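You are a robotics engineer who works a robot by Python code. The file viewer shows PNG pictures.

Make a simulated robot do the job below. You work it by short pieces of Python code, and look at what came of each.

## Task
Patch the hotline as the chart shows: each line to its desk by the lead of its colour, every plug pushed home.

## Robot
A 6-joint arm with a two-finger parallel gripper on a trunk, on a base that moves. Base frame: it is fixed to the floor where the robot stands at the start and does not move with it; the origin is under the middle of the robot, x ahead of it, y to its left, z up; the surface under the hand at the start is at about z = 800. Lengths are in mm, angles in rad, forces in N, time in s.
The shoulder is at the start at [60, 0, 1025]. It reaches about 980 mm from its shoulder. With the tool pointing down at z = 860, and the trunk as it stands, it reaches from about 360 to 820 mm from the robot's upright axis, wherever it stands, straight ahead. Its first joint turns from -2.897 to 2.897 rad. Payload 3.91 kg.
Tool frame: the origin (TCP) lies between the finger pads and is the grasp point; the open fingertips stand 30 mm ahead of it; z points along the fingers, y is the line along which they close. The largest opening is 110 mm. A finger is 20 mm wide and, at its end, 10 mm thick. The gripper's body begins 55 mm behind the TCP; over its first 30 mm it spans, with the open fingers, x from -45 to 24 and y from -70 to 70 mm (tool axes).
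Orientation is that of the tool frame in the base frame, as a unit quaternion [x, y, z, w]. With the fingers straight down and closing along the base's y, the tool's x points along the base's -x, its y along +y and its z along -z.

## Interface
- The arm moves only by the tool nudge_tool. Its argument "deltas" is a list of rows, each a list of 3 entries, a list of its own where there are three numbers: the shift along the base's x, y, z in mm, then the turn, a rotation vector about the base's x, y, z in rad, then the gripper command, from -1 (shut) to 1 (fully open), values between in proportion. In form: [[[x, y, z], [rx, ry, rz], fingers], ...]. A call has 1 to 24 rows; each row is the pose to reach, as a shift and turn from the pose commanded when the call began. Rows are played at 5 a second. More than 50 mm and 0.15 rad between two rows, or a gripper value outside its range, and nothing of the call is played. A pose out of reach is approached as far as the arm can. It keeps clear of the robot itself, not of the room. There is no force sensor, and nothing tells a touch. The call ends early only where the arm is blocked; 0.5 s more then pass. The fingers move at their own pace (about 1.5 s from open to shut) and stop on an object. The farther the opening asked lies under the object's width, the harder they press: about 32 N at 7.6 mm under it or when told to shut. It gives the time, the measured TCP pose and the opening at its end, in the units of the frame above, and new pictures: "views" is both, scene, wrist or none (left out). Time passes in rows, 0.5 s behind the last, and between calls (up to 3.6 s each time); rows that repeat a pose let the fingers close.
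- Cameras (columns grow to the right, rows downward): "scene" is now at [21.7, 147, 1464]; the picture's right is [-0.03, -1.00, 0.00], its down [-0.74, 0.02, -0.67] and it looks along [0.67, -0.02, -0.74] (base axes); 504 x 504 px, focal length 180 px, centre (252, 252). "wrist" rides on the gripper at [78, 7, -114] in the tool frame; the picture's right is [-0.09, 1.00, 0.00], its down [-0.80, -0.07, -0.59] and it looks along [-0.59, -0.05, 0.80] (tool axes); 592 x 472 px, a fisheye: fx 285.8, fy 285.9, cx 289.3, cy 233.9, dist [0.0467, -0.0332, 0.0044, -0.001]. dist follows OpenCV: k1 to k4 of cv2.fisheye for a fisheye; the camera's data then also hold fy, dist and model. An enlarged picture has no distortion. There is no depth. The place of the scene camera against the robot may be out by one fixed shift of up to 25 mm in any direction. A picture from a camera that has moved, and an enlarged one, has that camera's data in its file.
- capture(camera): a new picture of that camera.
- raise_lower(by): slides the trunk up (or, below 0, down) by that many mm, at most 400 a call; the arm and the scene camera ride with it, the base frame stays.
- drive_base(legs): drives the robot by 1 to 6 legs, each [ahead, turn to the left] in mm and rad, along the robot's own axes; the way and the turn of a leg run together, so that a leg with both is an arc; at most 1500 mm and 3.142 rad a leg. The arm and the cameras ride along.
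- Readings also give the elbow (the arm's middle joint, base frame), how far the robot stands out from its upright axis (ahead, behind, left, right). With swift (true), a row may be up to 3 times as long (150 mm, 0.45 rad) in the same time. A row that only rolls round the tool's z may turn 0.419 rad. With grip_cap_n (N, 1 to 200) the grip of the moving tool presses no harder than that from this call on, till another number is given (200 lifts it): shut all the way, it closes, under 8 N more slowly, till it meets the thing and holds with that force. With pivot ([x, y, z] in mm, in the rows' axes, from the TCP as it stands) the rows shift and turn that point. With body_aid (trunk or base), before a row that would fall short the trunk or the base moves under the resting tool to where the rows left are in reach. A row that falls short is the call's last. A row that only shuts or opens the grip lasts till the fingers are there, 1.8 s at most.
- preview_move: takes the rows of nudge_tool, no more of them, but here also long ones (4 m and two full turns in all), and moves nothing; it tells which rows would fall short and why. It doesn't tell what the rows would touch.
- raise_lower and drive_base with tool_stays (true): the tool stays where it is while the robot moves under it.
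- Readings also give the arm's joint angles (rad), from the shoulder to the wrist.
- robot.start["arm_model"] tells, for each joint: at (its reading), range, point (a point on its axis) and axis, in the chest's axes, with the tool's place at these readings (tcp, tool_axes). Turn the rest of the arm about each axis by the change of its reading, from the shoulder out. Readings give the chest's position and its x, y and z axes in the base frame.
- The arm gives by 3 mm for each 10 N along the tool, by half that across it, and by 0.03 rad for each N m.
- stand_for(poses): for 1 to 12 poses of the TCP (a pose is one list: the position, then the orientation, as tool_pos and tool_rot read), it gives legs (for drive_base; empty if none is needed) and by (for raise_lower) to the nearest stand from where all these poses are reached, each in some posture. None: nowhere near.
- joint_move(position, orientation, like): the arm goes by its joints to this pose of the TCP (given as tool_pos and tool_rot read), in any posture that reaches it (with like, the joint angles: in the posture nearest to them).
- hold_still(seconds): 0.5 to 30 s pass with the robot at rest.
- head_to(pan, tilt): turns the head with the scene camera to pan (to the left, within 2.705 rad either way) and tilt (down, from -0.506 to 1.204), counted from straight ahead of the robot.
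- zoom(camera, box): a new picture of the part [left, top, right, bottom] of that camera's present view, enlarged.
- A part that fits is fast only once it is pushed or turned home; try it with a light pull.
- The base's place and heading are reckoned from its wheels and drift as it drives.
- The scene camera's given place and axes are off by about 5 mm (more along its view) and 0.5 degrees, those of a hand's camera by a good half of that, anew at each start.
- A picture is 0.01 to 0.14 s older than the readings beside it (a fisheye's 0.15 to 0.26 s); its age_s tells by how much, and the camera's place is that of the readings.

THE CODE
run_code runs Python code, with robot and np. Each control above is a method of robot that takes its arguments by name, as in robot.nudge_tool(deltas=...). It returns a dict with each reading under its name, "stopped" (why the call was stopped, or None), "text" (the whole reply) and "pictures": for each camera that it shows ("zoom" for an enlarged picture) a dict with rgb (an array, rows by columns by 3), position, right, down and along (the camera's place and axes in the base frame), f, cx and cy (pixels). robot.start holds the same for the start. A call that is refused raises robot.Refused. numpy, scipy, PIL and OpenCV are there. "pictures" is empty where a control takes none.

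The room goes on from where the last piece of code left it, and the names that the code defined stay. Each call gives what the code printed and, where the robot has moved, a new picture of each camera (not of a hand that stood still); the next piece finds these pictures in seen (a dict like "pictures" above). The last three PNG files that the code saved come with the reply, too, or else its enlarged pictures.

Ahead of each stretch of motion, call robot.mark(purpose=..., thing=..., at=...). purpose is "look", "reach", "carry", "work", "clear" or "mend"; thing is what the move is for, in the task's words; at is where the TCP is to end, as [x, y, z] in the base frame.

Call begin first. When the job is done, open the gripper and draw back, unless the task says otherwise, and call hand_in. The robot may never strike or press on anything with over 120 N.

Request:
begin()

```text
The code runs in /workdir/runs/start0.
t: 0.0
tool_pos: [306.4, 300.8, 1245.2]
tool_rot: [-0.001, 1.0, 0.0, -0.001]
gripper_width: 110.0
joint angles: [-0.887, -0.051, 0.0, 1.66, 0.0, 1.532, 0.887]
elbow: [70.2, 13.7, 1428.3]
trunk travel left (down, up): [-450.0, 160.0]
robot x, y, heading: [-0.8, -4.0, -0.001]
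stands out: [360.0, 260.0, 371.0, 263.0]
chest position: [-0.7, -0.0, 1025.0]
chest axes: [[1.0, 0.0, 0.0], [0.0, 1.0, 0.0], [0.0, 0.0, 1.0]]
head pan, tilt: [-0.031, 0.833]
at 0 s; pictures: scene, wrist
```

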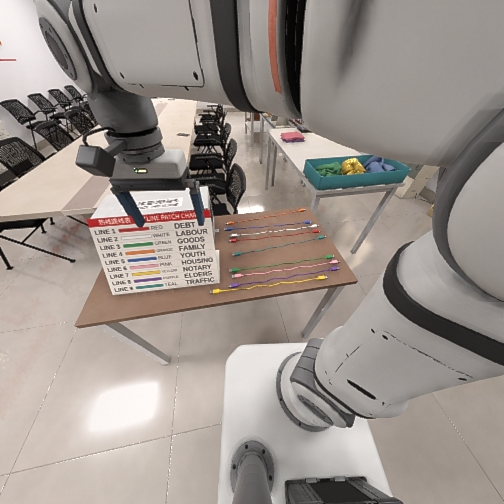

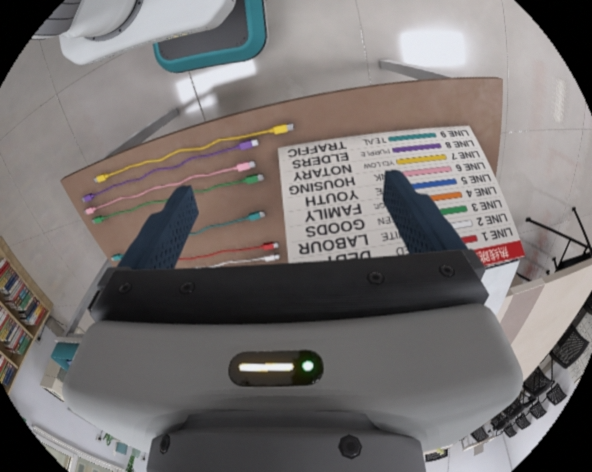

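```python
print(robot.start.keys())
print(robot.start['arm_model'])
for k,v in robot.start['pictures'].items():
    print(k,{a:b for a,b in v.items() if a!='rgb'})
z=robot.zoom(camera='scene',box=[70,170,230,330])
z2=robot.zoom(camera='scene',box=[200,170,360,330])
print(z['pictures']['zoom']['rgb'].shape, z['text'])
```

```text
dict_keys(['stopped', 'text', 't', 'tool_pos', 'tool_rot', 'gripper_width', 'joint angles', 'elbow', 'trunk travel left (down, up)', 'robot x, y, heading', 'stands out', 'chest position', 'chest axes', 'head pan, tilt', 'pictures', 'arm_model'])
{'at': [-0.88645, -0.05044, 0.0, 1.65911, 0.0, 1.53292, 0.88663], 'range': [[-2.86234, 2.86234], [-1.46608, 2.05949], [0.0, 0.0], [0.03491, 2.56563], [-2.86234, 2.86234], [-2.00713, 2.00713], [-3.00197, 3.00197]], 'point': [[60.0, 0.0, -159.8], [60.0, -0.1, 0.2], [56.2, -4.8, 120.0], [71.1, 13.5, 401.6], [146.8, 106.3, 434.9], [305.7, 301.1, 425.4], [305.7, 301.1, 355.4]], 'axis': [[0.0, 0.0, -1.0], [-0.7749, 0.6321, 0.0], [0.0, 0.0, 0.0], [-0.7749, 0.6321, 0.0], [0.6317, 0.7743, -0.0377], [-0.7749, 0.6321, 0.0], [0.0001, 0.0002, -1.0]], 'slides': [False, False, False, False, False, False, False], 'tcp': [305.7, 301.2, 220.4], 'tool_axes': [[-1.0, 0.0002, -0.0001], [0.0002, 1.0, 0.0002], [0.0001, 0.0002, -1.0]]}
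scene {'position': array([  21.7,  147. , 1464. ]), 'right': array([-0.0308, -0.9995,  0.    ]), 'down': array([-0.7397,  0.0228, -0.6726]), 'along': array([ 0.6722, -0.0208, -0.74  ]), 'f': 180.0, 'cx': 252.0, 'cy': 252.0, 'age_s': 0.092}
wrist {'position': array([ 227.2,  306.6, 1359.1]), 'right': array([ 0.0882,  0.9961, -0.001 ]), 'down': array([ 0.8008, -0.0704,  0.5947]), 'along': array([ 0.5924, -0.0533, -0.8039]), 'f': 285.8, 'cx': 289.3, 'cy': 233.9, 'fy': 285.9, 'dist': array([ 0.0467, -0.0332,  0.0044, -0.001 ]), 'model': 'fisheye', 'age_s': 0.165}
(504, 504, 3) 3.15 times; it has an f, cx and cy of its own
at 0 s; pictures: 002_zoom.png, 003_zoom.png
```

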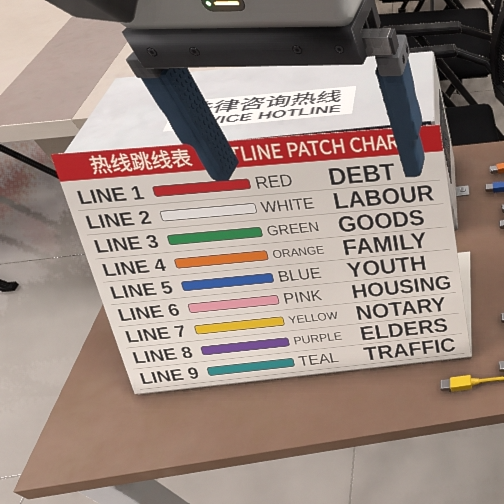

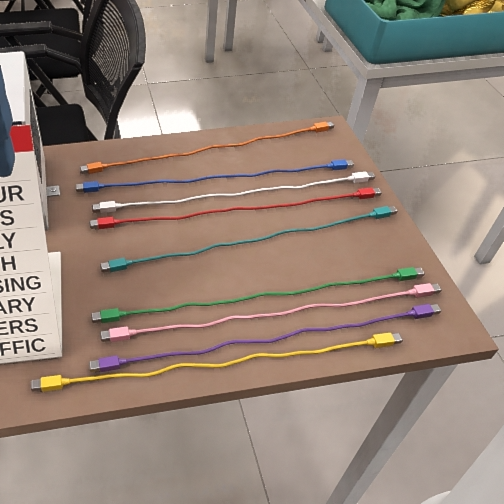

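```python
z=robot.zoom(camera='scene',box=[180,175,264,259])
z2=robot.zoom(camera='wrist',box=[230,100,530,340])
z2=robot.zoom(camera='wrist',box=[40,90,320,330])
```

```text
at 0 s; pictures: 004_zoom.png, 005_zoom.png, 006_zoom.png
```

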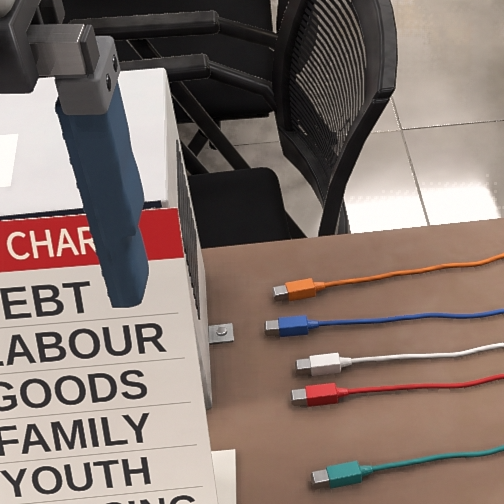

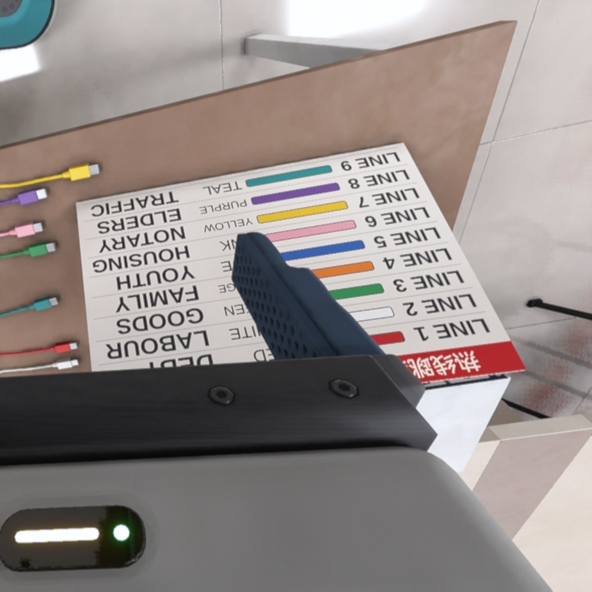

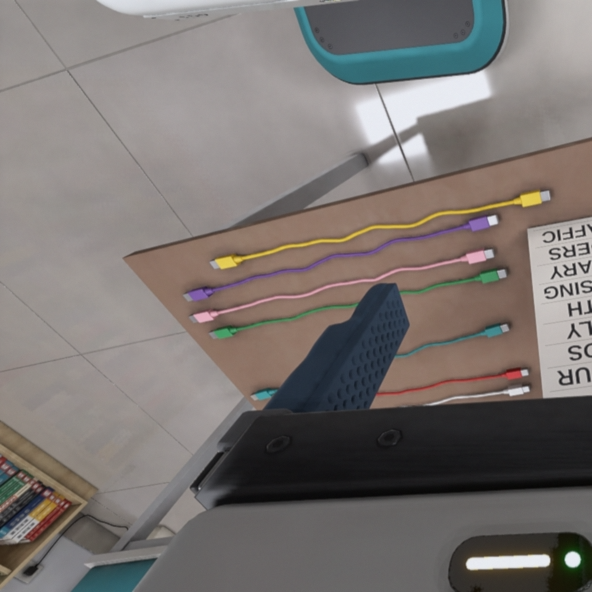

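```python
import cv2
from PIL import Image, ImageDraw
from scipy.spatial.transform import Rotation as Rot
np.set_printoptions(precision=3,suppress=True,linewidth=150)
def ray(p,u,v):
    if p.get('model')=='fisheye':
        K=np.array([[p['f'],0,p['cx']],[0,p['fy'],p['cy']],[0,0,1.]])
        xd=(u-p['cx'])/p['f']; yd=(v-p['cy'])/p['fy']; td=np.hypot(xd,yd); th=td
        k=p['dist']
        for _ in range(20):
            th=td/(1+k[0]*th**2+k[1]*th**4+k[2]*th**6+k[3]*th**8)
        s=np.sin(th)/max(td,1e-9)
        d=p['right']*xd*s+p['down']*yd*s+p['along']*np.cos(th)
    else:
        d=p['right']*(u-p['cx'])/p['f']+p['down']*(v-p['cy'])/p.get('fy',p['f'])+p['along']
    return np.array(p['position'],float), d/np.linalg.norm(d)
def proj(p,X):
    d=np.array(X,float)-p['position']; x,y,z=d@p['right'],d@p['down'],d@p['along']
    if p.get('model')=='fisheye':
        r=np.hypot(x,y); th=np.arctan2(r,z); k=p['dist']
        td=th*(1+k[0]*th**2+k[1]*th**4+k[2]*th**6+k[3]*th**8)
        return np.array([p['cx']+p['f']*td*x/max(r,1e-9),p['cy']+p['fy']*td*y/max(r,1e-9)])
    return np.array([p['cx']+p['f']*x/z,p['cy']+p.get('fy',p['f'])*y/z])
def onz(p,u,v,z):
    o,d=ray(p,u,v); return o+d*(z-o[2])/d[2]
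def tri(obs):
    A=np.zeros((3,3));b=np.zeros(3);R=[]
    for p,u,v in obs:
        o,d=ray(p,u,v);M=np.eye(3)-np.outer(d,d);A+=M;b+=M@o;R.append((o,M))
    X=np.linalg.solve(A,b)
    return X,[round(float(np.linalg.norm(M@(X-o))),1) for o,M in R]
def zm(cam,box): return robot.zoom(camera=cam,box=[int(b) for b in box])['pictures']['zoom']
s1=zm('scene',[70,170,230,330]); s2=zm('scene',[200,170,360,330])
w1=zm('wrist',[230,100,530,340]); w2=zm('wrist',[40,90,320,330])
print('yellow L',tri([(s2,52,383),(w2,531,199)]))
print('yellow R',tri([(s2,385,339),(w2,226,262)]))
print('green L',tri([(s2,110,315),(w2,489,276)]))
print('green R',tri([(s2,407,273),(w2,223,333)]))
print('red L',tri([(s2,105,223),(w2,513,374)]))
print('table corner R',tri([(s2,496,354),(w2,123,257)]))
print('table corner L',tri([(s1,14,492),(w1,517,20)]))
print('chart BL',tri([(s1,135,393),(w1,402,143)]))
print('chart BR',tri([(s1,471,356),(w1,77,202)]))
print('chart TL',tri([(s1,53,154),(w1,525,370)]))
```

```text
yellow L (array([369.588, 274.568, 857.764]), [5.4, 5.4])
yellow R (array([ 424.436, -148.347,  841.504]), [10.3, 10.3])
green L (array([463.59 , 208.257, 861.479]), [7.1, 7.1])
green R (array([ 531.345, -210.73 ,  846.325]), [10.3, 10.3])
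red L (array([626.095, 219.661, 870.144]), [7.6, 7.6])
table corner R (array([ 408.112, -295.005,  827.767]), [8.0, 8.0])
table corner L (array([258.783, 722.375, 858.297]), [3.8, 3.8])
chart BL (array([357.273, 631.488, 884.524]), [2.8, 2.8])
chart BR (array([404.627, 266.865, 859.988]), [6.7, 6.7])
chart TL (array([ 442.056,  589.862, 1151.73 ]), [5.6, 5.6])
at 0 s; pictures: 008_zoom.png, 009_zoom.png, 010_zoom.png
```

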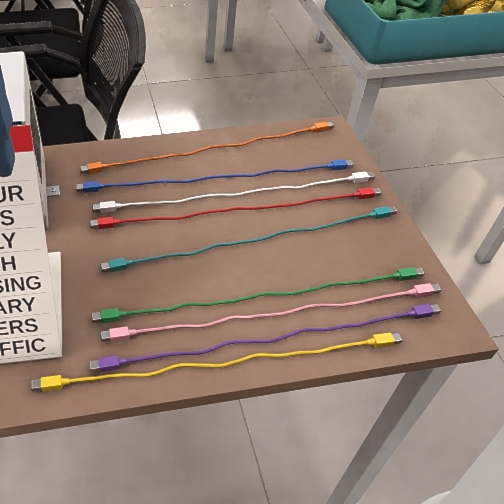

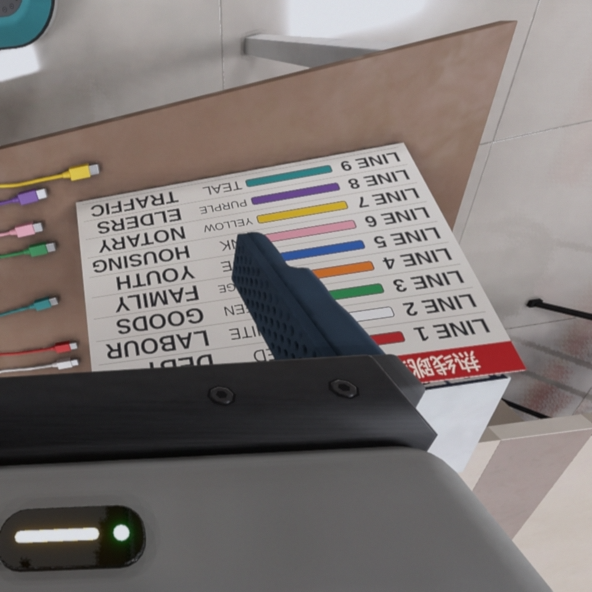

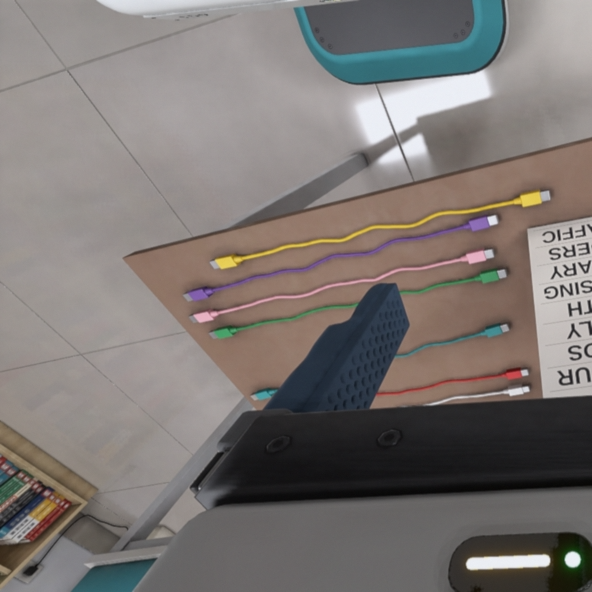

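```python
from scipy.optimize import least_squares
pairs=[((s2,52,383),(w2,531,199)),((s2,385,339),(w2,226,262)),((s2,110,315),(w2,489,276)),((s2,407,273),(w2,223,333)),((s2,105,223),(w2,513,374)),
((s2,496,354),(w2,123,257)),((s1,14,492),(w1,517,20))]
hs=[5,5,5,5,5,0,0]
def shifted(p,s):
    q=dict(p);q['position']=np.array(p['position'])+s;return q
for z0 in (790,800,810):
  def res(s):
    r=[]
    for (a,b),h in zip(pairs,hs):
        X=onz(*b,z0+h); r+=list(proj(shifted(a[0],s),X)-a[1:])
    return r
  f=least_squares(res,np.zeros(3));print(z0,f.x,np.array(f.fun))
tp=np.array(robot.start['tool_pos'])
for dy in (55,65,-55,-65):
    for dx in (-10,10):
        print(dx,dy,proj(s1,tp+[dx,dy,-30]))
for (a,b),h in zip(pairs,hs): print(onz(*b,800+h),onz(*a,800+h))
```

```text
790 [-19.044  -8.031 -14.71 ] [-1.884 -0.347 -0.818  2.666 -0.048  0.843  1.806  2.319  2.237  0.366  0.118 -1.548 -0.635 -3.301]
800 [-15.082  -5.065 -16.297] [-1.886 -0.355 -0.83   2.66  -0.051  0.837  1.795  2.315  2.234  0.363  0.139 -1.539 -0.627 -3.287]
810 [-11.12   -2.1   -17.883] [-1.888 -0.364 -0.842  2.653 -0.055  0.832  1.784  2.31   2.231  0.361  0.16  -1.53  -0.62  -3.273]
-10 55 [235.489 209.933]
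10 55 [246.584 189.459]
-10 65 [219.739 210.26 ]
10 65 [231.4   189.763]
-10 -55 [407.561 206.357]
10 -55 [412.504 186.133]
-10 -65 [423.098 206.035]
10 -65 [427.489 185.833]
[380.429 275.698 805.   ] [404.33  281.575 805.   ]
[ 429.144 -169.036  805.   ] [ 459.235 -174.361  805.   ]
[483.8   202.796 805.   ] [512.428 209.315 805.   ]
[ 544.939 -240.194  805.   ] [ 578.354 -243.641  805.   ]
[669.866 213.336 805.   ] [702.729 223.886 805.   ]
[ 410.679 -316.543  800.   ] [ 433.445 -321.823  800.   ]
[263.627 765.561 800.   ] [281.257 783.211 800.   ]
at 0 s; pictures: none, as the robot has not moved
```

```python
SS=np.array([-15.,-5,-16])
S2=shifted(s2,SS);S1=shifted(s1,SS);S0=shifted(robot.start['pictures']['scene'],SS)
for n,a,b in [('orange',(95,167),(321,126)),('blue',(90,187),(339,164)),('white',(107,206),(360,177)),('red',(105,223),(367,193)),('teal',(116,265),(382,212)),('green',(110,315),(407,273)),('pink',(119,334),(424,290)),('purple',(107,363),(424,311)),('yellow',(52,383),(385,339))]:
    A=onz(S2,*a,808);B=onz(S2,*b,808);print(n,A,B,np.linalg.norm(A-B))
print('far corner',onz(S2,338,117,800),'bracket',onz(S2,54,190,802),'box near',onz(S2,47,228,800),'box far',onz(S2,46,163,800))
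print('platform',onz(S0,235,345,865),onz(S0,305,345,865))
AM=robot.start['arm_model']
def fk(q,chest=np.array([0,0,1025.]),head=0.):
    R=np.eye(3);t=np.zeros(3);pts=[]
    for i in range(7):
        p=np.array(AM['point'][i]);a=np.array(AM['axis'][i])
        pts.append(R@p+t)
        if np.linalg.norm(a)<.5: continue
        Ri=Rot.from_rotvec(a/np.linalg.norm(a)*(q[i]-AM['at'][i])).as_matrix()
        t=t+R@(p-Ri@p);R=R@Ri
    H=Rot.from_rotvec([0,0,head]).as_matrix()
    return H@(R@np.array(AM['tcp'])+t)+chest, H@R@np.array(AM['tool_axes']).T, [H@p+chest for p in pts]
print(fk(robot.start['joint angles']))
a=zm('wrist',[20,0,300,200]);b=zm('scene',[180,260,424,504]);c=zm('scene',[200,270,250,310])
```

```text
orange [812.244 240.105 808.   ] [ 924.699 -190.913  808.   ] 445.4468611725545
blue [757.861 245.947 808.   ] [ 807.289 -197.796  808.   ] 446.4873277583291
white [708.608 214.917 808.   ] [ 770.098 -225.953  808.   ] 445.13775969388985
red [668.094 216.67  808.   ] [ 727.689 -226.711  808.   ] 447.3679659840143
teal [576.625 196.545 808.   ] [ 680.043 -238.571  808.   ] 447.23770312958885
green [483.28  202.518 808.   ] [ 547.304 -237.378  808.   ] 444.53051530808546
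pink [450.835 189.225 808.   ] [ 514.266 -251.643  808.   ] 445.40797266521986
purple [405.614 203.877 808.   ] [ 476.656 -238.749  808.   ] 448.2900191586368
yellow [378.298 272.695 808.   ] [ 431.62  -170.096  808.   ] 445.9899801086255
far corner [ 965.765 -235.707  800.   ] bracket [758.888 308.696 802.   ] box near [667.614 311.27  800.   ] box far [836.633 331.212 800.   ]
platform [163.736 187.77  865.   ] [157.315 -20.604 865.   ]
(array([ 305.474,  301.261, 1245.287]), array([[-1.   ,  0.   ,  0.   ],
       [ 0.   ,  1.   ,  0.001],
       [-0.   ,  0.001, -1.   ]]), [array([ 60. ,   0. , 865.2]), array([  60. ,   -0.1, 1025.2]), array([  56.16 ,   -4.854, 1144.997]), array([  70.951,   13.332, 1426.61 ]), array([ 146.606,  106.182, 1459.87 ]), array([ 305.397,  301.067, 1450.287]), array([ 305.423,  301.099, 1380.287])])
at 0 s; pictures: 011_zoom.png, 012_zoom.png, 013_zoom.png
```

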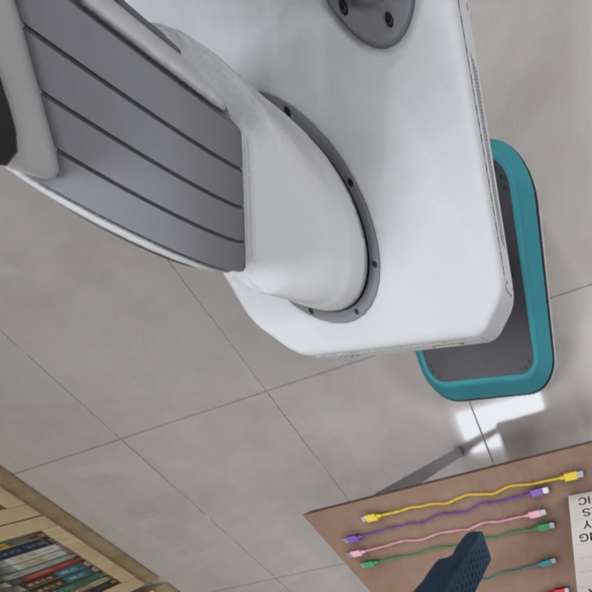

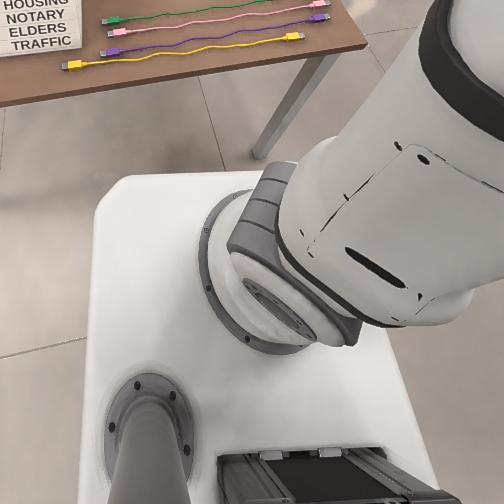

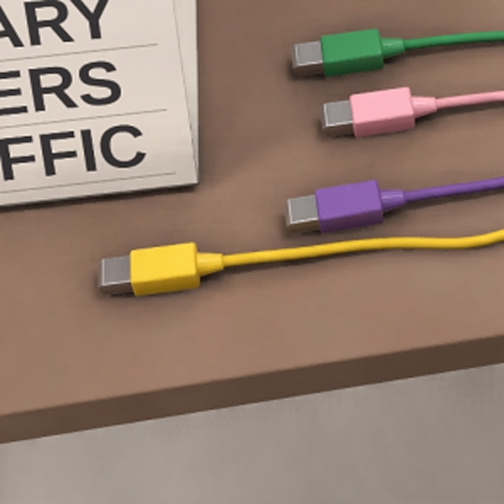

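```python
B=shifted(b,SS)
print('platform FL',tri([(B,130,176),(a,490,344)]),tri([(B,95,210),(a,511,300)]))
print('leg foot',onz(B,258,157,0))
print('base FL',[onz(a,535,398,z) for z in (150,250,350)],[onz(a,552,370,z) for z in (150,250,350)])
print('chart TL',tri([(S1,53,154),(w1,525,370)]),'BL',tri([(S1,135,393),(w1,402,143)]),'BR',tri([(S1,471,356),(w1,77,202)]))
print('box top FL',tri([(S1,66,150),(w1,510,378)]))
for z in (1060,1080,1100):
    print(z,onz(S1,116,78,z),onz(S1,435,52,z),onz(S1,443,122,z))
```

```text
platform FL (array([174.343, 169.722, 809.66 ]), [4.5, 4.5]) (array([129.789, 217.842, 819.032]), [0.8, 0.8])
leg foot [ 443.414 -275.747    0.   ]
base FL [array([268.834, 137.251, 150.   ]), array([265.39 , 151.257, 250.   ]), array([261.947, 165.263, 350.   ])] [array([192.7  , 212.473, 150.   ]), array([195.553, 220.258, 250.   ]), array([198.407, 228.043, 350.   ])]
chart TL (array([ 536.813,  706.923, 1057.236]), [0.5, 0.5]) BL (array([381.066, 686.   , 800.736]), [0.7, 0.7]) BR (array([421.181, 266.576, 801.336]), [1.6, 1.6])
box top FL (array([ 556.501,  709.647, 1048.03 ]), [0.6, 0.6])
1060 [ 694.299  715.953 1060.   ] [ 750.13   310.241 1060.   ] [ 581.786  278.504 1060.   ]
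1080 [ 658.856  686.368 1080.   ] [ 711.808  301.569 1080.   ] [ 552.143  271.468 1080.   ]
1100 [ 623.412  656.783 1100.   ] [ 673.487  292.897 1100.   ] [ 522.499  264.432 1100.   ]
at 0 s; pictures: none, as the robot has not moved
```

```python
robot.mark(purpose='reach',thing='hotline panel and leads',at=[410,345,1245])
r=robot.drive_base(legs=[[145,0.134]])
print(r['text'])
```

```text
t: 1.6
tool_pos: [409.6, 343.8, 1245.2]
tool_rot: [-0.065, 0.998, -0.001, 0.001]
gripper_width: 110.0
joint angles: [-0.885, -0.052, 0.0, 1.66, 0.0, 1.532, 0.887]
elbow: [214.0, 28.9, 1428.6]
trunk travel left (down, up): [-450.0, 160.0]
robot x, y, heading: [146.0, 6.7, 0.129]
stands out: [359.0, 260.0, 371.0, 263.0]
chest position: [145.7, 6.4, 1025.3]
chest axes: [[0.9914, 0.1307, 0.001], [-0.1307, 0.9914, -0.0001], [-0.001, -0.0001, 1.0]]
head pan, tilt: [-0.031, 0.833]
at 2 s; pictures: scene, wrist
```

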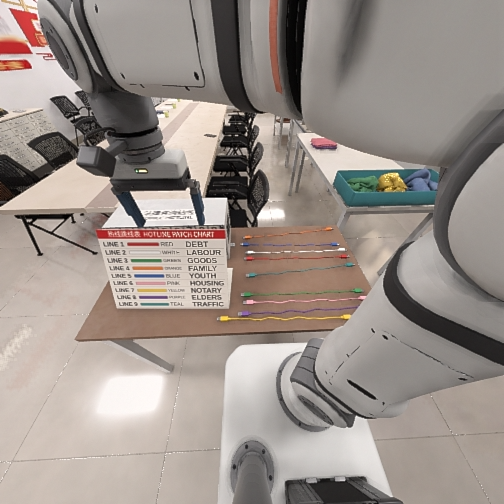

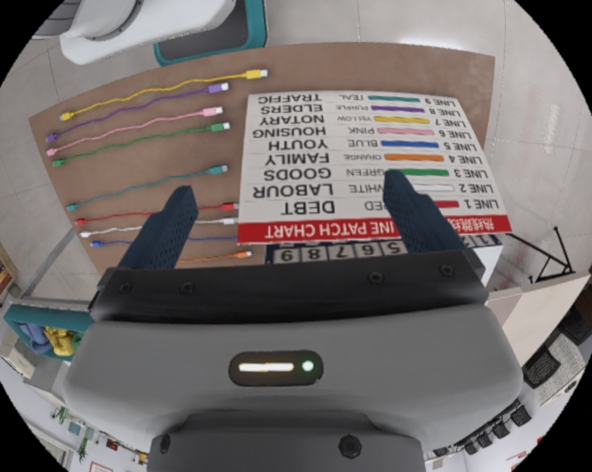

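```python
w3=zm('wrist',[220,190,400,310]);w4=zm('wrist',[380,170,540,310]);s3=zm('scene',[90,180,250,340])
```

```text
at 2 s; pictures: 016_zoom.png, 017_zoom.png, 018_zoom.png
```

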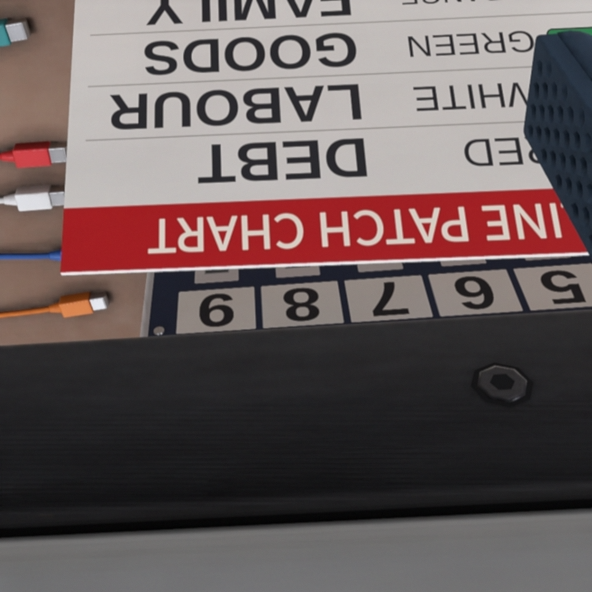

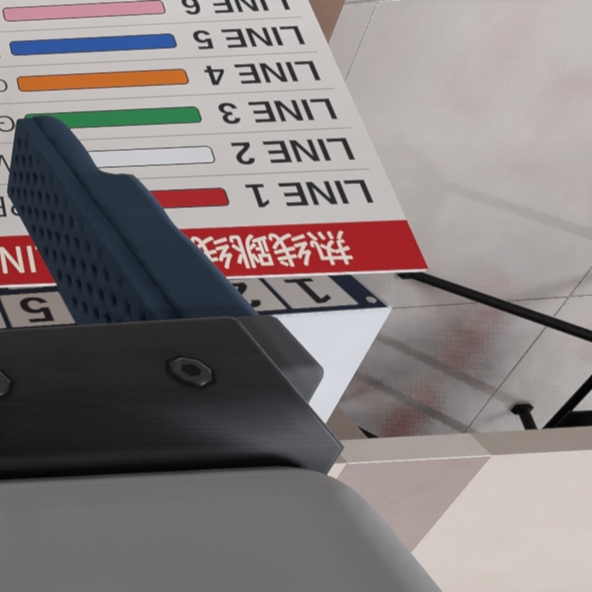

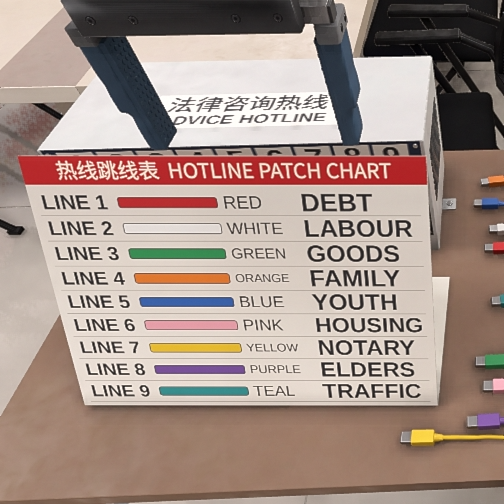

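```python
HD=0.1307; RH=Rot.from_rotvec([0,0,HD]).as_matrix(); O=np.array([145.7,6.4,0])
def toT(X): return RH.T@(np.array(X,float)-O)
def toB(X): return RH@np.array(X,float)+O
SSr=RH@SS
S3=shifted(s3,SSr)
def tt(o):
    X,e=tri(o); return toT(X),e
print('chart TL',tt([(S3,18,156),(w4,428,270),(S1,53,154),(w1,525,370)]))
print('chart TR',tt([(S3,425,156),(w3,61,273)]))
print('chart BL',toT(onz(S3,86,406,800)),'BR',toT(onz(S3,439,405,800)))
print('foot R far',toT(onz(S3,449,276,803)))
print('box top FL',tt([(S3,38,149),(w4,391,307)]))
print('screw R',tt([(S3,414,146),(w3,159,331)]),'screw L',tt([(S3,48,153),(w4,371,299)]))
print('box bottom FR',toT(onz(S3,440,249,800)),'bracket',toT(onz(S3,450,203,802)))
print('table corners',toT([263.6,765.6,800]),toT([410.7,-316.5,800]),toT([965.8,-235.7,800]))
s4=zm('scene',[205,215,265,275]);s5=zm('scene',[205,255,265,315]);s6=zm('scene',[60,190,180,350])
```

```text
chart TL (array([ 478.348,  643.8  , 1057.909]), [1.2, 0.8, 0.3, 1.3])
chart TR (array([ 455.533,  216.273, 1065.188]), [0.4, 0.4])
chart BL [320.769 641.865 800.   ] BR [309.181 218.375 800.   ]
foot R far [501.181 214.268 803.   ]
box top FL (array([ 554.183,  695.595, 1004.615]), [0.6, 0.6])
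screw R (array([ 546.262,  242.606, 1004.506]), [0.0, 0.0]) screw L (array([ 543.784,  676.986, 1006.681]), [0.7, 0.7])
box bottom FR [554.493 230.176 800.   ] bracket [648.77  218.998 802.   ]
table corners [215.84  737.359 800.   ] [ 220.657 -354.683  800.   ] [ 781.553 -346.917  800.   ]
at 2 s; pictures: 019_zoom.png, 020_zoom.png, 021_zoom.png
```

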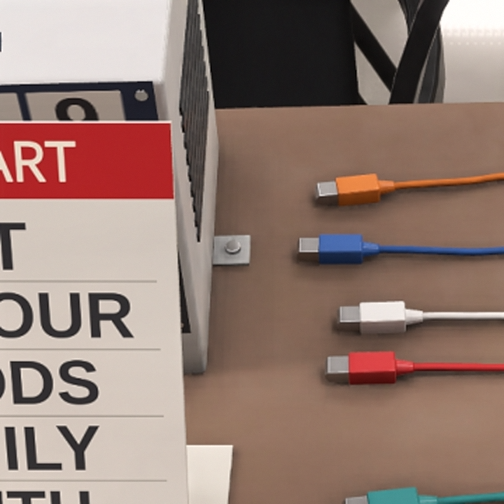

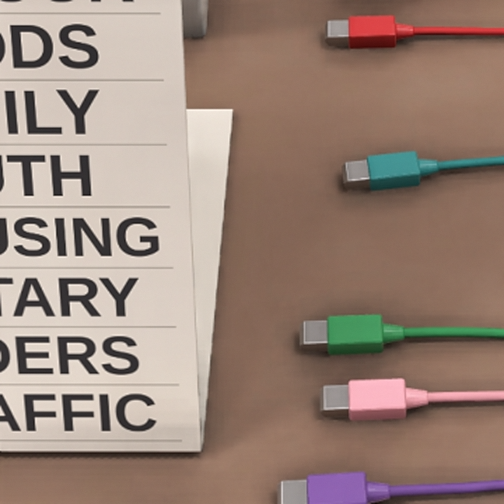

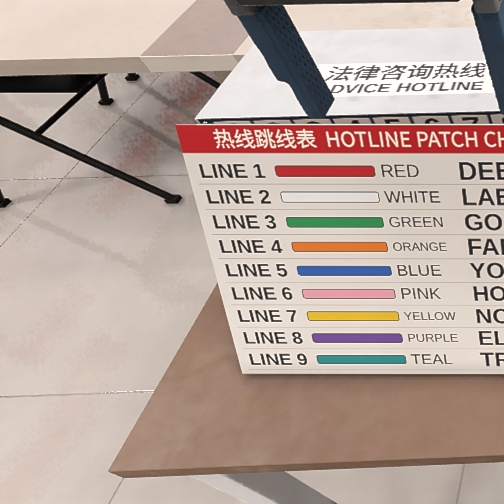

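```python
robot.mark(purpose='reach',thing='hotline panel and leads',at=list(toB([222,475,1245])))
r=robot.drive_base(legs=[[-105,-1.35],[-135,0],[30,1.35]])
print(r['text'])
```

```text
t: 10.4
tool_pos: [317.6, 500.3, 1245.1]
tool_rot: [-0.05, 0.999, 0.0, 0.001]
gripper_width: 110.0
joint angles: [-0.885, -0.052, 0.0, 1.662, 0.0, 1.531, 0.887]
elbow: [110.6, 193.9, 1426.5]
trunk travel left (down, up): [-450.0, 160.0]
robot x, y, heading: [41.8, 171.7, 0.099]
stands out: [360.0, 260.0, 371.0, 263.0]
chest position: [42.8, 170.6, 1025.2]
chest axes: [[0.9949, 0.1006, 0.0], [-0.1006, 0.9949, -0.0001], [0.0, 0.0001, 1.0]]
head pan, tilt: [-0.031, 0.833]
at 10 s; pictures: scene, wrist
```

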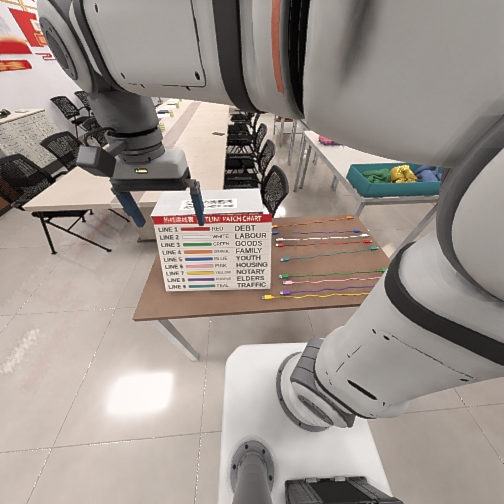

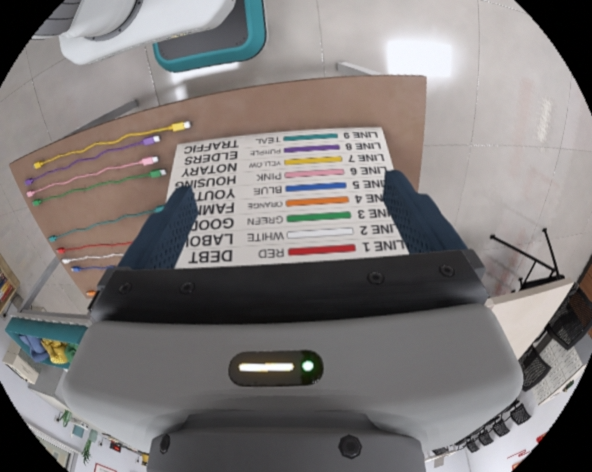

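```python
w5=zm('wrist',[140,60,440,290]);s7=zm('scene',[135,170,295,330]);s8=zm('scene',[255,190,395,330])
for p in (w5,s7): print({k:v for k,v in p.items() if k!='rgb'})
```

```text
{'position': array([ 238.4,  499. , 1360. ]), 'right': array([-0.012,  1.   ,  0.003]), 'down': array([0.803, 0.008, 0.595]), 'along': array([ 0.595,  0.009, -0.803]), 'f': 449.0, 'cx': 294.1, 'cy': 418.9, 'age_s': 0.169}
{'position': array([  49.7,  319.1, 1464. ]), 'right': array([ 0.07 , -0.998,  0.   ]), 'down': array([-0.738, -0.052, -0.672]), 'along': array([ 0.671,  0.047, -0.74 ]), 'f': 566.9, 'cx': 368.6, 'cy': 258.3, 'age_s': 0.096}
at 10 s; pictures: 024_zoom.png, 025_zoom.png, 026_zoom.png
```

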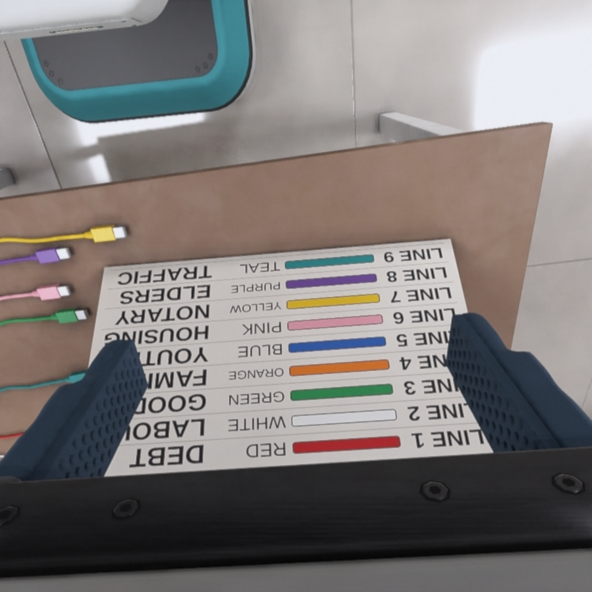

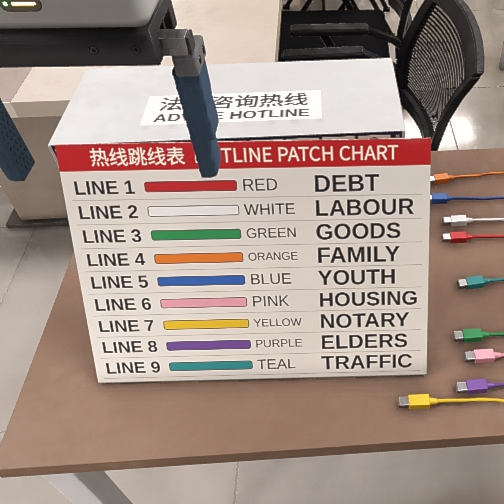

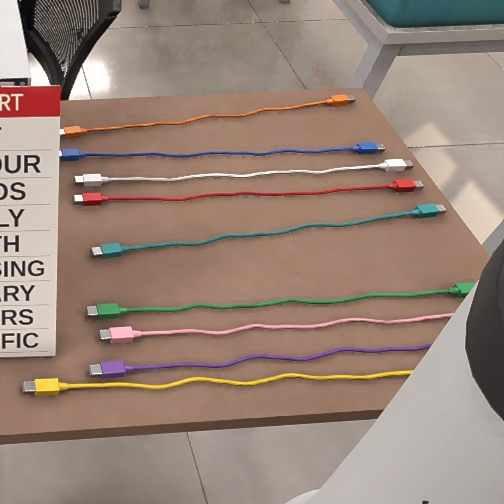

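```python
SSr=Rot.from_rotvec([0,0,0.1]).apply(SS)
S7=shifted(s7,SSr);S8=shifted(s8,SSr)
for n,A,Bb,h in [('chartBL',(S7,98,383),(w5,451,238),0),('chartBR',(S7,426,374),(w5,105,267),0),('tableL',(S7,0,469),(w5,552,123),0),('yellow',(S7,416,401),(w5,103,234),8),('green',(S8,107,311),(w5,66,317),8)]:
    print(n,tri([A,Bb]),onz(*A,800+h),onz(*Bb,800+h))
for z in (1055,1060,1065):
    print('chart top',z,onz(S7,56,145,z),onz(S7,431,138,z))
for z in (1005,1010,1015):
    print('box top',z,onz(S7,50,139,z),onz(S7,404,130,z),onz(S7,86,65,z),onz(S7,394,58,z))
```

```text
chartBL (array([384.603, 690.983, 793.502]), [1.4, 1.4]) [381.978 686.066 800.   ] [382.047 689.908 800.   ]
chartBR (array([423.568, 266.056, 798.635]), [2.1, 2.1]) [424.747 264.928 800.   ] [421.382 268.168 800.   ]
tableL (array([269.695, 774.054, 780.872]), [5.5, 5.5]) [265.048 755.305 800.   ] [266.018 770.086 800.   ]
yellow (array([380.512, 278.018, 807.927]), [0.3, 0.3]) [380.778 277.825 808.   ] [380.227 278.291 808.   ]
green (array([485.956, 203.492, 805.6  ]), [0.3, 0.3]) [484.581 203.734 808.   ] [484.616 204.996 808.   ]
chart top 1055 [ 541.254  706.73  1055.   ] [ 584.759  278.539 1055.   ]
chart top 1060 [ 534.817  701.716 1060.   ] [ 577.768  278.973 1060.   ]
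chart top 1065 [ 528.379  696.702 1065.   ] [ 570.777  279.407 1065.   ]
box top 1005 [ 617.643  770.371 1005.   ] [ 670.003  309.936 1005.   ] [ 805.138  799.962 1005.   ] [ 859.462  330.793 1005.   ]
box top 1010 [ 611.07   765.204 1010.   ] [ 662.839  309.966 1010.   ] [ 796.449  794.462 1010.   ] [ 850.159  330.588 1010.   ]
box top 1015 [ 604.497  760.038 1015.   ] [ 655.675  309.997 1015.   ] [ 787.76   788.961 1015.   ] [ 840.857  330.383 1015.   ]
at 10 s; pictures: none, as the robot has not moved
```

```python
K=np.array([0,0,1.])
def Rz(a): return Rot.from_rotvec([0,0,a]).as_matrix()
def unit(v): v=np.array(v,float); return v/np.linalg.norm(v)
LAST=r
CH=dict(pos=np.array([42.3,171.1,1025.]),head=0.1)
CMD=dict(p=np.array(r['tool_pos'],float),R=Rot.from_quat(r['tool_rot']).as_matrix(),g=110.)
RNG=np.array(AM['range']);IDX=[0,1,3,4,5,6]
def ik(p,R,q0,dz=0):
    q=np.array(q0,float);ch=CH['pos']+[0,0,dz]
    for it in range(60):
        P,Q,pts=fk(q,ch,CH['head'])
        e=np.r_[(p-P)/300,Rot.from_matrix(R@Q.T).as_rotvec()]
        if np.linalg.norm(e)<1e-5: break
        J=np.zeros((6,6))
        for c,i in enumerate(IDX):
            q2=q.copy();q2[i]+=1e-5;P2,Q2,_=fk(q2,ch,CH['head'])
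            J[:,c]=np.r_[(P2-P)/300,Rot.from_matrix(Q2@Q.T).as_rotvec()]/1e-5
        dq=np.linalg.solve(J.T@J+1e-5*np.eye(6),J.T@e);m=np.abs(dq).max()
        q[IDX]+=dq*min(1,.3/m)
    return q,np.linalg.norm(e)
def margin(q): return min(min(q[i]-RNG[i,0],RNG[i,1]-q[i]) for i in IDX)
from scipy.ndimage import gaussian_filter1d
def make_path(wps,v=42.,w=0.135,smooth=0.9,start=None,ease=(True,True)):
    """wps: list of (p,R,g[,speedfactor]); flowing path through them, corners rounded"""
    st=start or (CMD['p'],CMD['R'],CMD['g'])
    P=[np.array(st[0],float)];Q=[Rot.from_matrix(st[1]).as_quat()];G=[st[2]];T=[0.]
    for wp in wps:
        p=np.array(wp[0],float);q=Rot.from_matrix(wp[1]).as_quat();f=wp[3] if len(wp)>3 else 1.
        if q@Q[-1]<0:q=-q
        ang=2*np.arccos(min(1,abs(q@Q[-1])))
        T.append(T[-1]+max(np.linalg.norm(p-P[-1])/v/f,ang/w/f,0.2));P.append(p);Q.append(q);G.append(wp[2])
    from scipy.spatial.transform import Slerp
    dt=0.05;pad=2.0*smooth
    ts=np.arange(-6*smooth-1,T[-1]+6*smooth+1,dt);tc=np.clip(ts,0,T[-1])
    X=np.c_[[np.interp(tc,T,np.array(P)[:,i]) for i in range(3)]].T
    qq=Slerp(T,Rot.from_quat(Q))(tc).as_quat()
    for i in range(1,len(qq)):
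        if qq[i]@qq[i-1]<0: qq[i]*=-1
    X=np.c_[X,qq]
    X=gaussian_filter1d(X,smooth/dt,axis=0,mode='nearest',truncate=2.0)
    t0=-0.9*smooth;t1=T[-1]+1.3*smooth;n=int(np.ceil(t1-t0));out=[]
    for k in range(1,n+1):
        t=t0+(t1-t0)*k/n
        x=np.array([np.interp(t,ts,X[:,i]) for i in range(7)])
        out.append((x[:3],Rot.from_quat(x[3:]).as_matrix(),float(np.interp(t,T,G))))
    out[-1]=(P[-1],Rot.from_quat(Q[-1]).as_matrix(),G[-1])
    return out
def check(path,q0=None,dz=0,verbose=False):
    q=np.array(LAST['joint angles'] if q0 is None else q0,float);mm=9;ms=0;me=0;m6=9
    for p,R,g in path:
        q2,e=ik(p,R,q,dz);ms=max(ms,np.abs(q2-q).max());q=q2;mm=min(mm,margin(q));me=max(me,e);m6=min(m6,abs(q[5]))
        if verbose: print(p.round(0),q.round(2),round(e,3))
    print('rows',len(path),'min margin %.2f maxstep %.2f err %.4f min|q6| %.2f'%(mm,ms,me,m6),'end',q.round(2))
    return q
def rows_of(path):
    return [[[float(x) for x in p-CMD['p']],[float(x) for x in Rot.from_matrix(R@CMD['R'].T).as_rotvec()],float(np.clip(g/55-1,-1,1))] for p,R,g in path]
def run(path,views='none',**kw):
    global LAST
    n=len(path);k=int(np.ceil(n/24));cuts=[round(i*n/k) for i in range(k+1)]
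    for i in range(k):
        part=path[cuts[i]:cuts[i+1]]
        a=dict(deltas=rows_of(part),**kw)
        if views!='none' and i==k-1:a['views']=views
        LAST=robot.nudge_tool(**a)
        CMD.update(p=part[-1][0].copy(),R=part[-1][1].copy(),g=part[-1][2])
        e=np.array(LAST['tool_pos'])-CMD['p'];er=Rot.from_matrix(Rot.from_quat(LAST['tool_rot']).as_matrix()@CMD['R'].T).as_rotvec()
        print('t',LAST['t'],'pos',LAST['tool_pos'],'err',e.round(1),er.round(3),'w',LAST['gripper_width'],'q',LAST['joint angles'])
        if LAST['stopped']:
            print('STOPPED',LAST['text']);raise RuntimeError('stopped')
    return LAST
psi=0.099;tl=np.radians(30.5)
fw=np.array([np.cos(psi),np.sin(psi),0]);lf=np.array([-np.sin(psi),np.cos(psi),0])
dpl=-fw*np.sin(tl)-K*np.cos(tl)
top=np.array([556.3,490.3,1060])
for sgn in (1,-1):
    x=sgn*lf;Rg=np.c_[x,np.cross(dpl,x),dpl]
    Pg=top+30*dpl
    pa=make_path([(top-70*dpl+[0,0,10],Rg,55),(top-45*dpl,Rg,50,.6)])
    q=check(pa);q=check([(Pg,Rg,0),(Pg+[-10,0,40],Rg,0)],q)
    up=Pg+[-50,0,250]
    Pp=np.array([686,541,1244.])
    pc=make_path([(up,Rg,0),((up+Pp)/2+[0,0,20],Rz(sgn*np.pi/2)@Rg,0),(Pp+[0,0,35],Rz(sgn*np.pi+.014)@Rg,0)],start=(Pg+[-10,0,200],Rg,0))
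    q=check(pc,q,160)
```

```text
rows 16 min margin 0.04 maxstep 0.11 err 0.0000 min|q6| 1.54 end [-0.41  0.73  0.    1.01  0.22  1.89  2.  ]
rows 2 min margin 0.27 maxstep 0.30 err 0.0000 min|q6| 1.66 end [-0.44  0.61  0.    1.28  0.22  1.73  2.  ]
rows 27 min margin 0.06 maxstep 0.16 err 0.0000 min|q6| 0.86 end [-0.53  0.51  0.    1.32 -0.34  0.86 -0.89]
rows 16 min margin 0.06 maxstep 0.19 err 0.0000 min|q6| 1.50 end [-0.41  0.73  0.    1.01  0.22  1.89 -1.14]
rows 2 min margin 0.27 maxstep 0.30 err 0.0000 min|q6| 1.66 end [-0.44  0.61  0.    1.28  0.22  1.73 -1.14]
rows 27 min margin 0.25 maxstep 0.22 err 0.0000 min|q6| 0.72 end [-0.53  0.51  0.    1.32 -0.34  0.86  2.25]
at 10 s; pictures: none, as the robot has not moved
```

```python
def Rplug(a,tdeg,top=True):
    u=np.array([np.cos(a),np.sin(a),0]);t=np.radians(tdeg)
    z=u*np.sin(t)-K*np.cos(t);x=(u*np.cos(t)+K*np.sin(t))*(1 if top else -1)
    return np.c_[x,np.cross(z,x),z]
q0=np.array([-0.53,0.51,0,1.32,-0.34,0.86,2.25]);st=(Pp,Rz(-np.pi+.014)@Rg,50)
for topc,td in ((True,55),(False,48)):
  for nm,P in (('yellow',[380,262,826]),('orange',[812,225,826])):
    print('---',topc,nm)
    a0=np.pi/2+.12
    pa=make_path([([520,250,1100],Rplug(a0-(0 if topc else 1.6),25,topc),50),(P,Rplug(a0,td,topc),30)],start=st)
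    q=check(pa,q0)
    for S in ([620,350,880],[580,720,975]):
        pb=make_path([(np.array(P)+[0,0,80],Rplug(a0,td,topc),0),([520,280,950],Rplug(.9,td,topc),0),(S,Rplug(.113,td,topc),0)],start=pa[-1])
        q1=check(pb,q)
        pc=make_path([(np.array(S)+[-100,0,50],Rplug(0,td,topc),0),([470,S[1]-380,826],Rplug(-1.6,td,topc),0)],start=pb[-1])
        q2=check(pc,q1)
```

```text
--- True yellow
rows 18 min margin 0.08 maxstep 0.29 err 0.0000 min|q6| 0.95 end [ 0.37  0.67  0.    2.49  1.2   0.95 -0.02]
rows 16 min margin -0.67 maxstep 0.29 err 0.0000 min|q6| 0.70 end [-0.31  0.56  0.    2.3   3.53  0.7  -0.13]
rows 17 min margin -1.87 maxstep 0.13 err 0.0000 min|q6| 0.71 end [ 0.2   0.71  0.    2.3   4.73  0.96 -0.16]
rows 21 min margin -2.06 maxstep 0.34 err 0.0000 min|q6| 0.46 end [-0.94  0.74  0.    1.51  4.92  0.73 -1.2 ]
rows 17 min margin -2.74 maxstep 0.09 err 0.0000 min|q6| 0.76 end [-0.63  0.82  0.    1.92  5.61  1.26 -0.3 ]
--- True orange
rows 21 min margin 0.51 maxstep 0.30 err 0.0000 min|q6| 1.04 end [0.26 1.32 0.   0.75 0.91 1.5  1.01]
rows 17 min margin -0.67 maxstep 0.29 err 0.0000 min|q6| 0.70 end [-0.31  0.56  0.    2.3   3.53  0.7  -0.13]
rows 17 min margin -1.87 maxstep 0.13 err 0.0000 min|q6| 0.71 end [ 0.2   0.71  0.    2.3   4.73  0.96 -0.16]
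rows 22 min margin -2.06 maxstep 0.34 err 0.0000 min|q6| 0.46 end [-0.94  0.74  0.    1.51  4.92  0.73 -1.2 ]
rows 17 min margin -2.74 maxstep 0.09 err 0.0000 min|q6| 0.76 end [-0.63  0.82  0.    1.92  5.61  1.26 -0.3 ]
--- False yellow
rows 26 min margin -0.12 maxstep 0.42 err 0.0000 min|q6| 0.46 end [ 0.32  0.61  0.    2.52  1.21  0.84 -3.12]
rows 16 min margin -0.73 maxstep 0.33 err 0.0000 min|q6| 0.50 end [-0.3   0.53  0.    2.26  3.59  0.51 -3.35]
rows 17 min margin -1.90 maxstep 0.15 err 0.0000 min|q6| 0.52 end [ 0.25  0.65  0.    2.31  4.76  0.83 -3.39]
rows 21 min margin -2.29 maxstep 0.49 err 0.0000 min|q6| 0.29 end [-0.91  0.73  0.    1.46  5.15  0.7  -4.56]
rows 17 min margin -2.77 maxstep 0.10 err 0.0000 min|q6| 0.73 end [-0.6   0.77  0.    1.96  5.63  1.14 -3.48]
--- False orange
rows 26 min margin 0.40 maxstep 0.38 err 0.0000 min|q6| 0.49 end [ 0.24  1.27  0.    0.8   0.81  1.42 -2.11]
rows 17 min margin -0.73 maxstep 0.33 err 0.0000 min|q6| 0.50 end [-0.3   0.53  0.    2.26  3.59  0.51 -3.35]
rows 17 min margin -1.90 maxstep 0.15 err 0.0000 min|q6| 0.52 end [ 0.25  0.65  0.    2.31  4.76  0.83 -3.39]
rows 22 min margin -2.29 maxstep 0.50 err 0.0000 min|q6| 0.29 end [-0.91  0.73  0.    1.46  5.15  0.7  -4.56]
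rows 17 min margin -2.77 maxstep 0.10 err 0.0000 min|q6| 0.73 end [-0.6   0.77  0.    1.96  5.63  1.14 -3.48]
at 10 s; pictures: none, as the robot has not moved
```

```python
x=lf;Rg=np.c_[x,np.cross(dpl,x),dpl];Pg=top+30*dpl
Rmid=Rot.from_rotvec(lf*(-0.14)).as_matrix()@Rg
pa=make_path([(np.array([552,492,1140.]),Rmid,60),(top-38*dpl,Rg,56,.6)])
q=check(pa,verbose=False)
print(Rmid[:,2],Rg[:,2])
for p,R,g in pa[-6:]: print(p.round(0),[(p+R@[0,s*(g/2),30]).round(0) for s in (1,-1)])
```

```text
rows 17 min margin 0.14 maxstep 0.10 err 0.0000 min|q6| 1.54 end [-0.41  0.72  0.    1.04  0.22  1.87  2.  ]
[-0.38  -0.038 -0.924] [-0.505 -0.05  -0.862]
[ 524.  493. 1153.] [array([ 543.,  500., 1113.]), array([ 484.,  482., 1136.])]
[ 541.  492. 1143.] [array([ 558.,  496., 1103.]), array([ 502.,  485., 1126.])]
[ 556.  492. 1128.] [array([ 570.,  494., 1088.]), array([ 517.,  488., 1113.])]
[ 567.  492. 1111.] [array([ 578.,  493., 1071.]), array([ 527.,  488., 1097.])]
[ 573.  492. 1098.] [array([ 582.,  493., 1058.]), array([ 534.,  488., 1086.])]
[ 575.  492. 1093.] [array([ 584.,  493., 1053.]), array([ 536.,  488., 1081.])]
at 10 s; pictures: none, as the robot has not moved
```

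```python
robot.mark(purpose='reach',thing='chart',at=[float(v) for v in Pg])
run(pa)
w=robot.capture(camera='wrist')['pictures']['wrist']
im=Image.fromarray(w['rgb']).resize((1184,944),Image.LANCZOS);d=ImageDraw.Draw(im)
for s in np.arange(-212,213,26.5):
    u,v=proj(w,top+lf*s)*2+.5;d.ellipse([u-3,v-3,u+3,v+3],outline='cyan')
im.save('o.png')
```

```text
t 14.4 pos [574.3, 493.4, 1091.3] err [-1.2  1.2 -1.4] [ 0.002 -0.001 -0.001] w 55.9 q [-0.414, 0.716, 0.0, 1.047, 0.218, 1.866, 2.0]
at 14 s; pictures: scene, wrist, o.png
```

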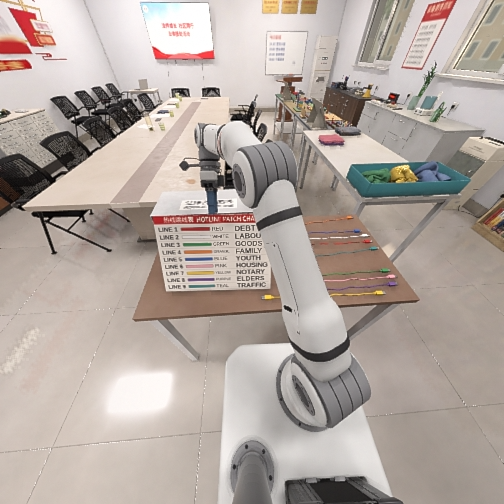

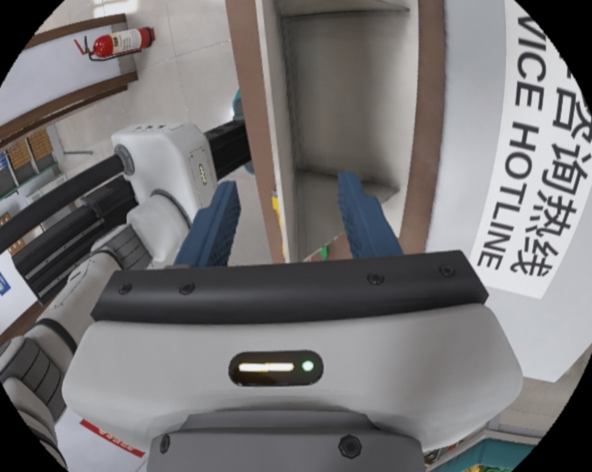

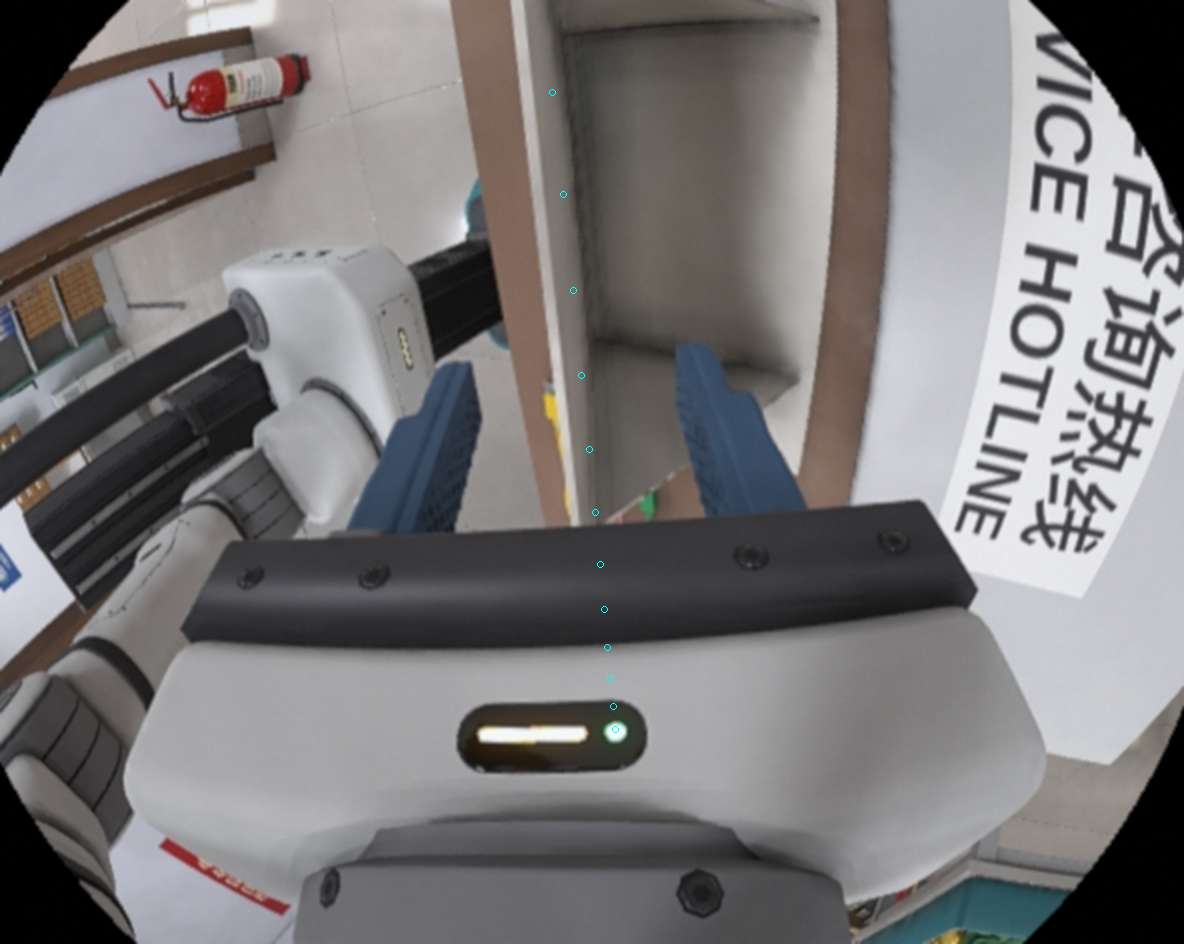

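```python
w6=zm('wrist',[220,0,420,270]);s9=zm('scene',[140,180,280,300])
for u,v in [(520,10),(533,150),(548,290),(576,518)]:
    o,d=ray(w,u/2-.25,v/2-.25)
    n=np.cross(ray(S7,56,145)[1],ray(S7,431,138)[1]);t=((S7['position']-o)@n)/(d@n);X=o+t*d
    print(X,(X-top)@fw)
```

```text
[ 541.62   590.88  1063.208] -4.66687086353201
[ 544.61   554.832 1063.692] -5.2543477810618056
[ 548.043  517.025 1063.987] -5.575231685324478
[ 556.189  435.56  1064.081] -5.521180017839839
at 14 s; pictures: 030_zoom.png, 031_zoom.png
```

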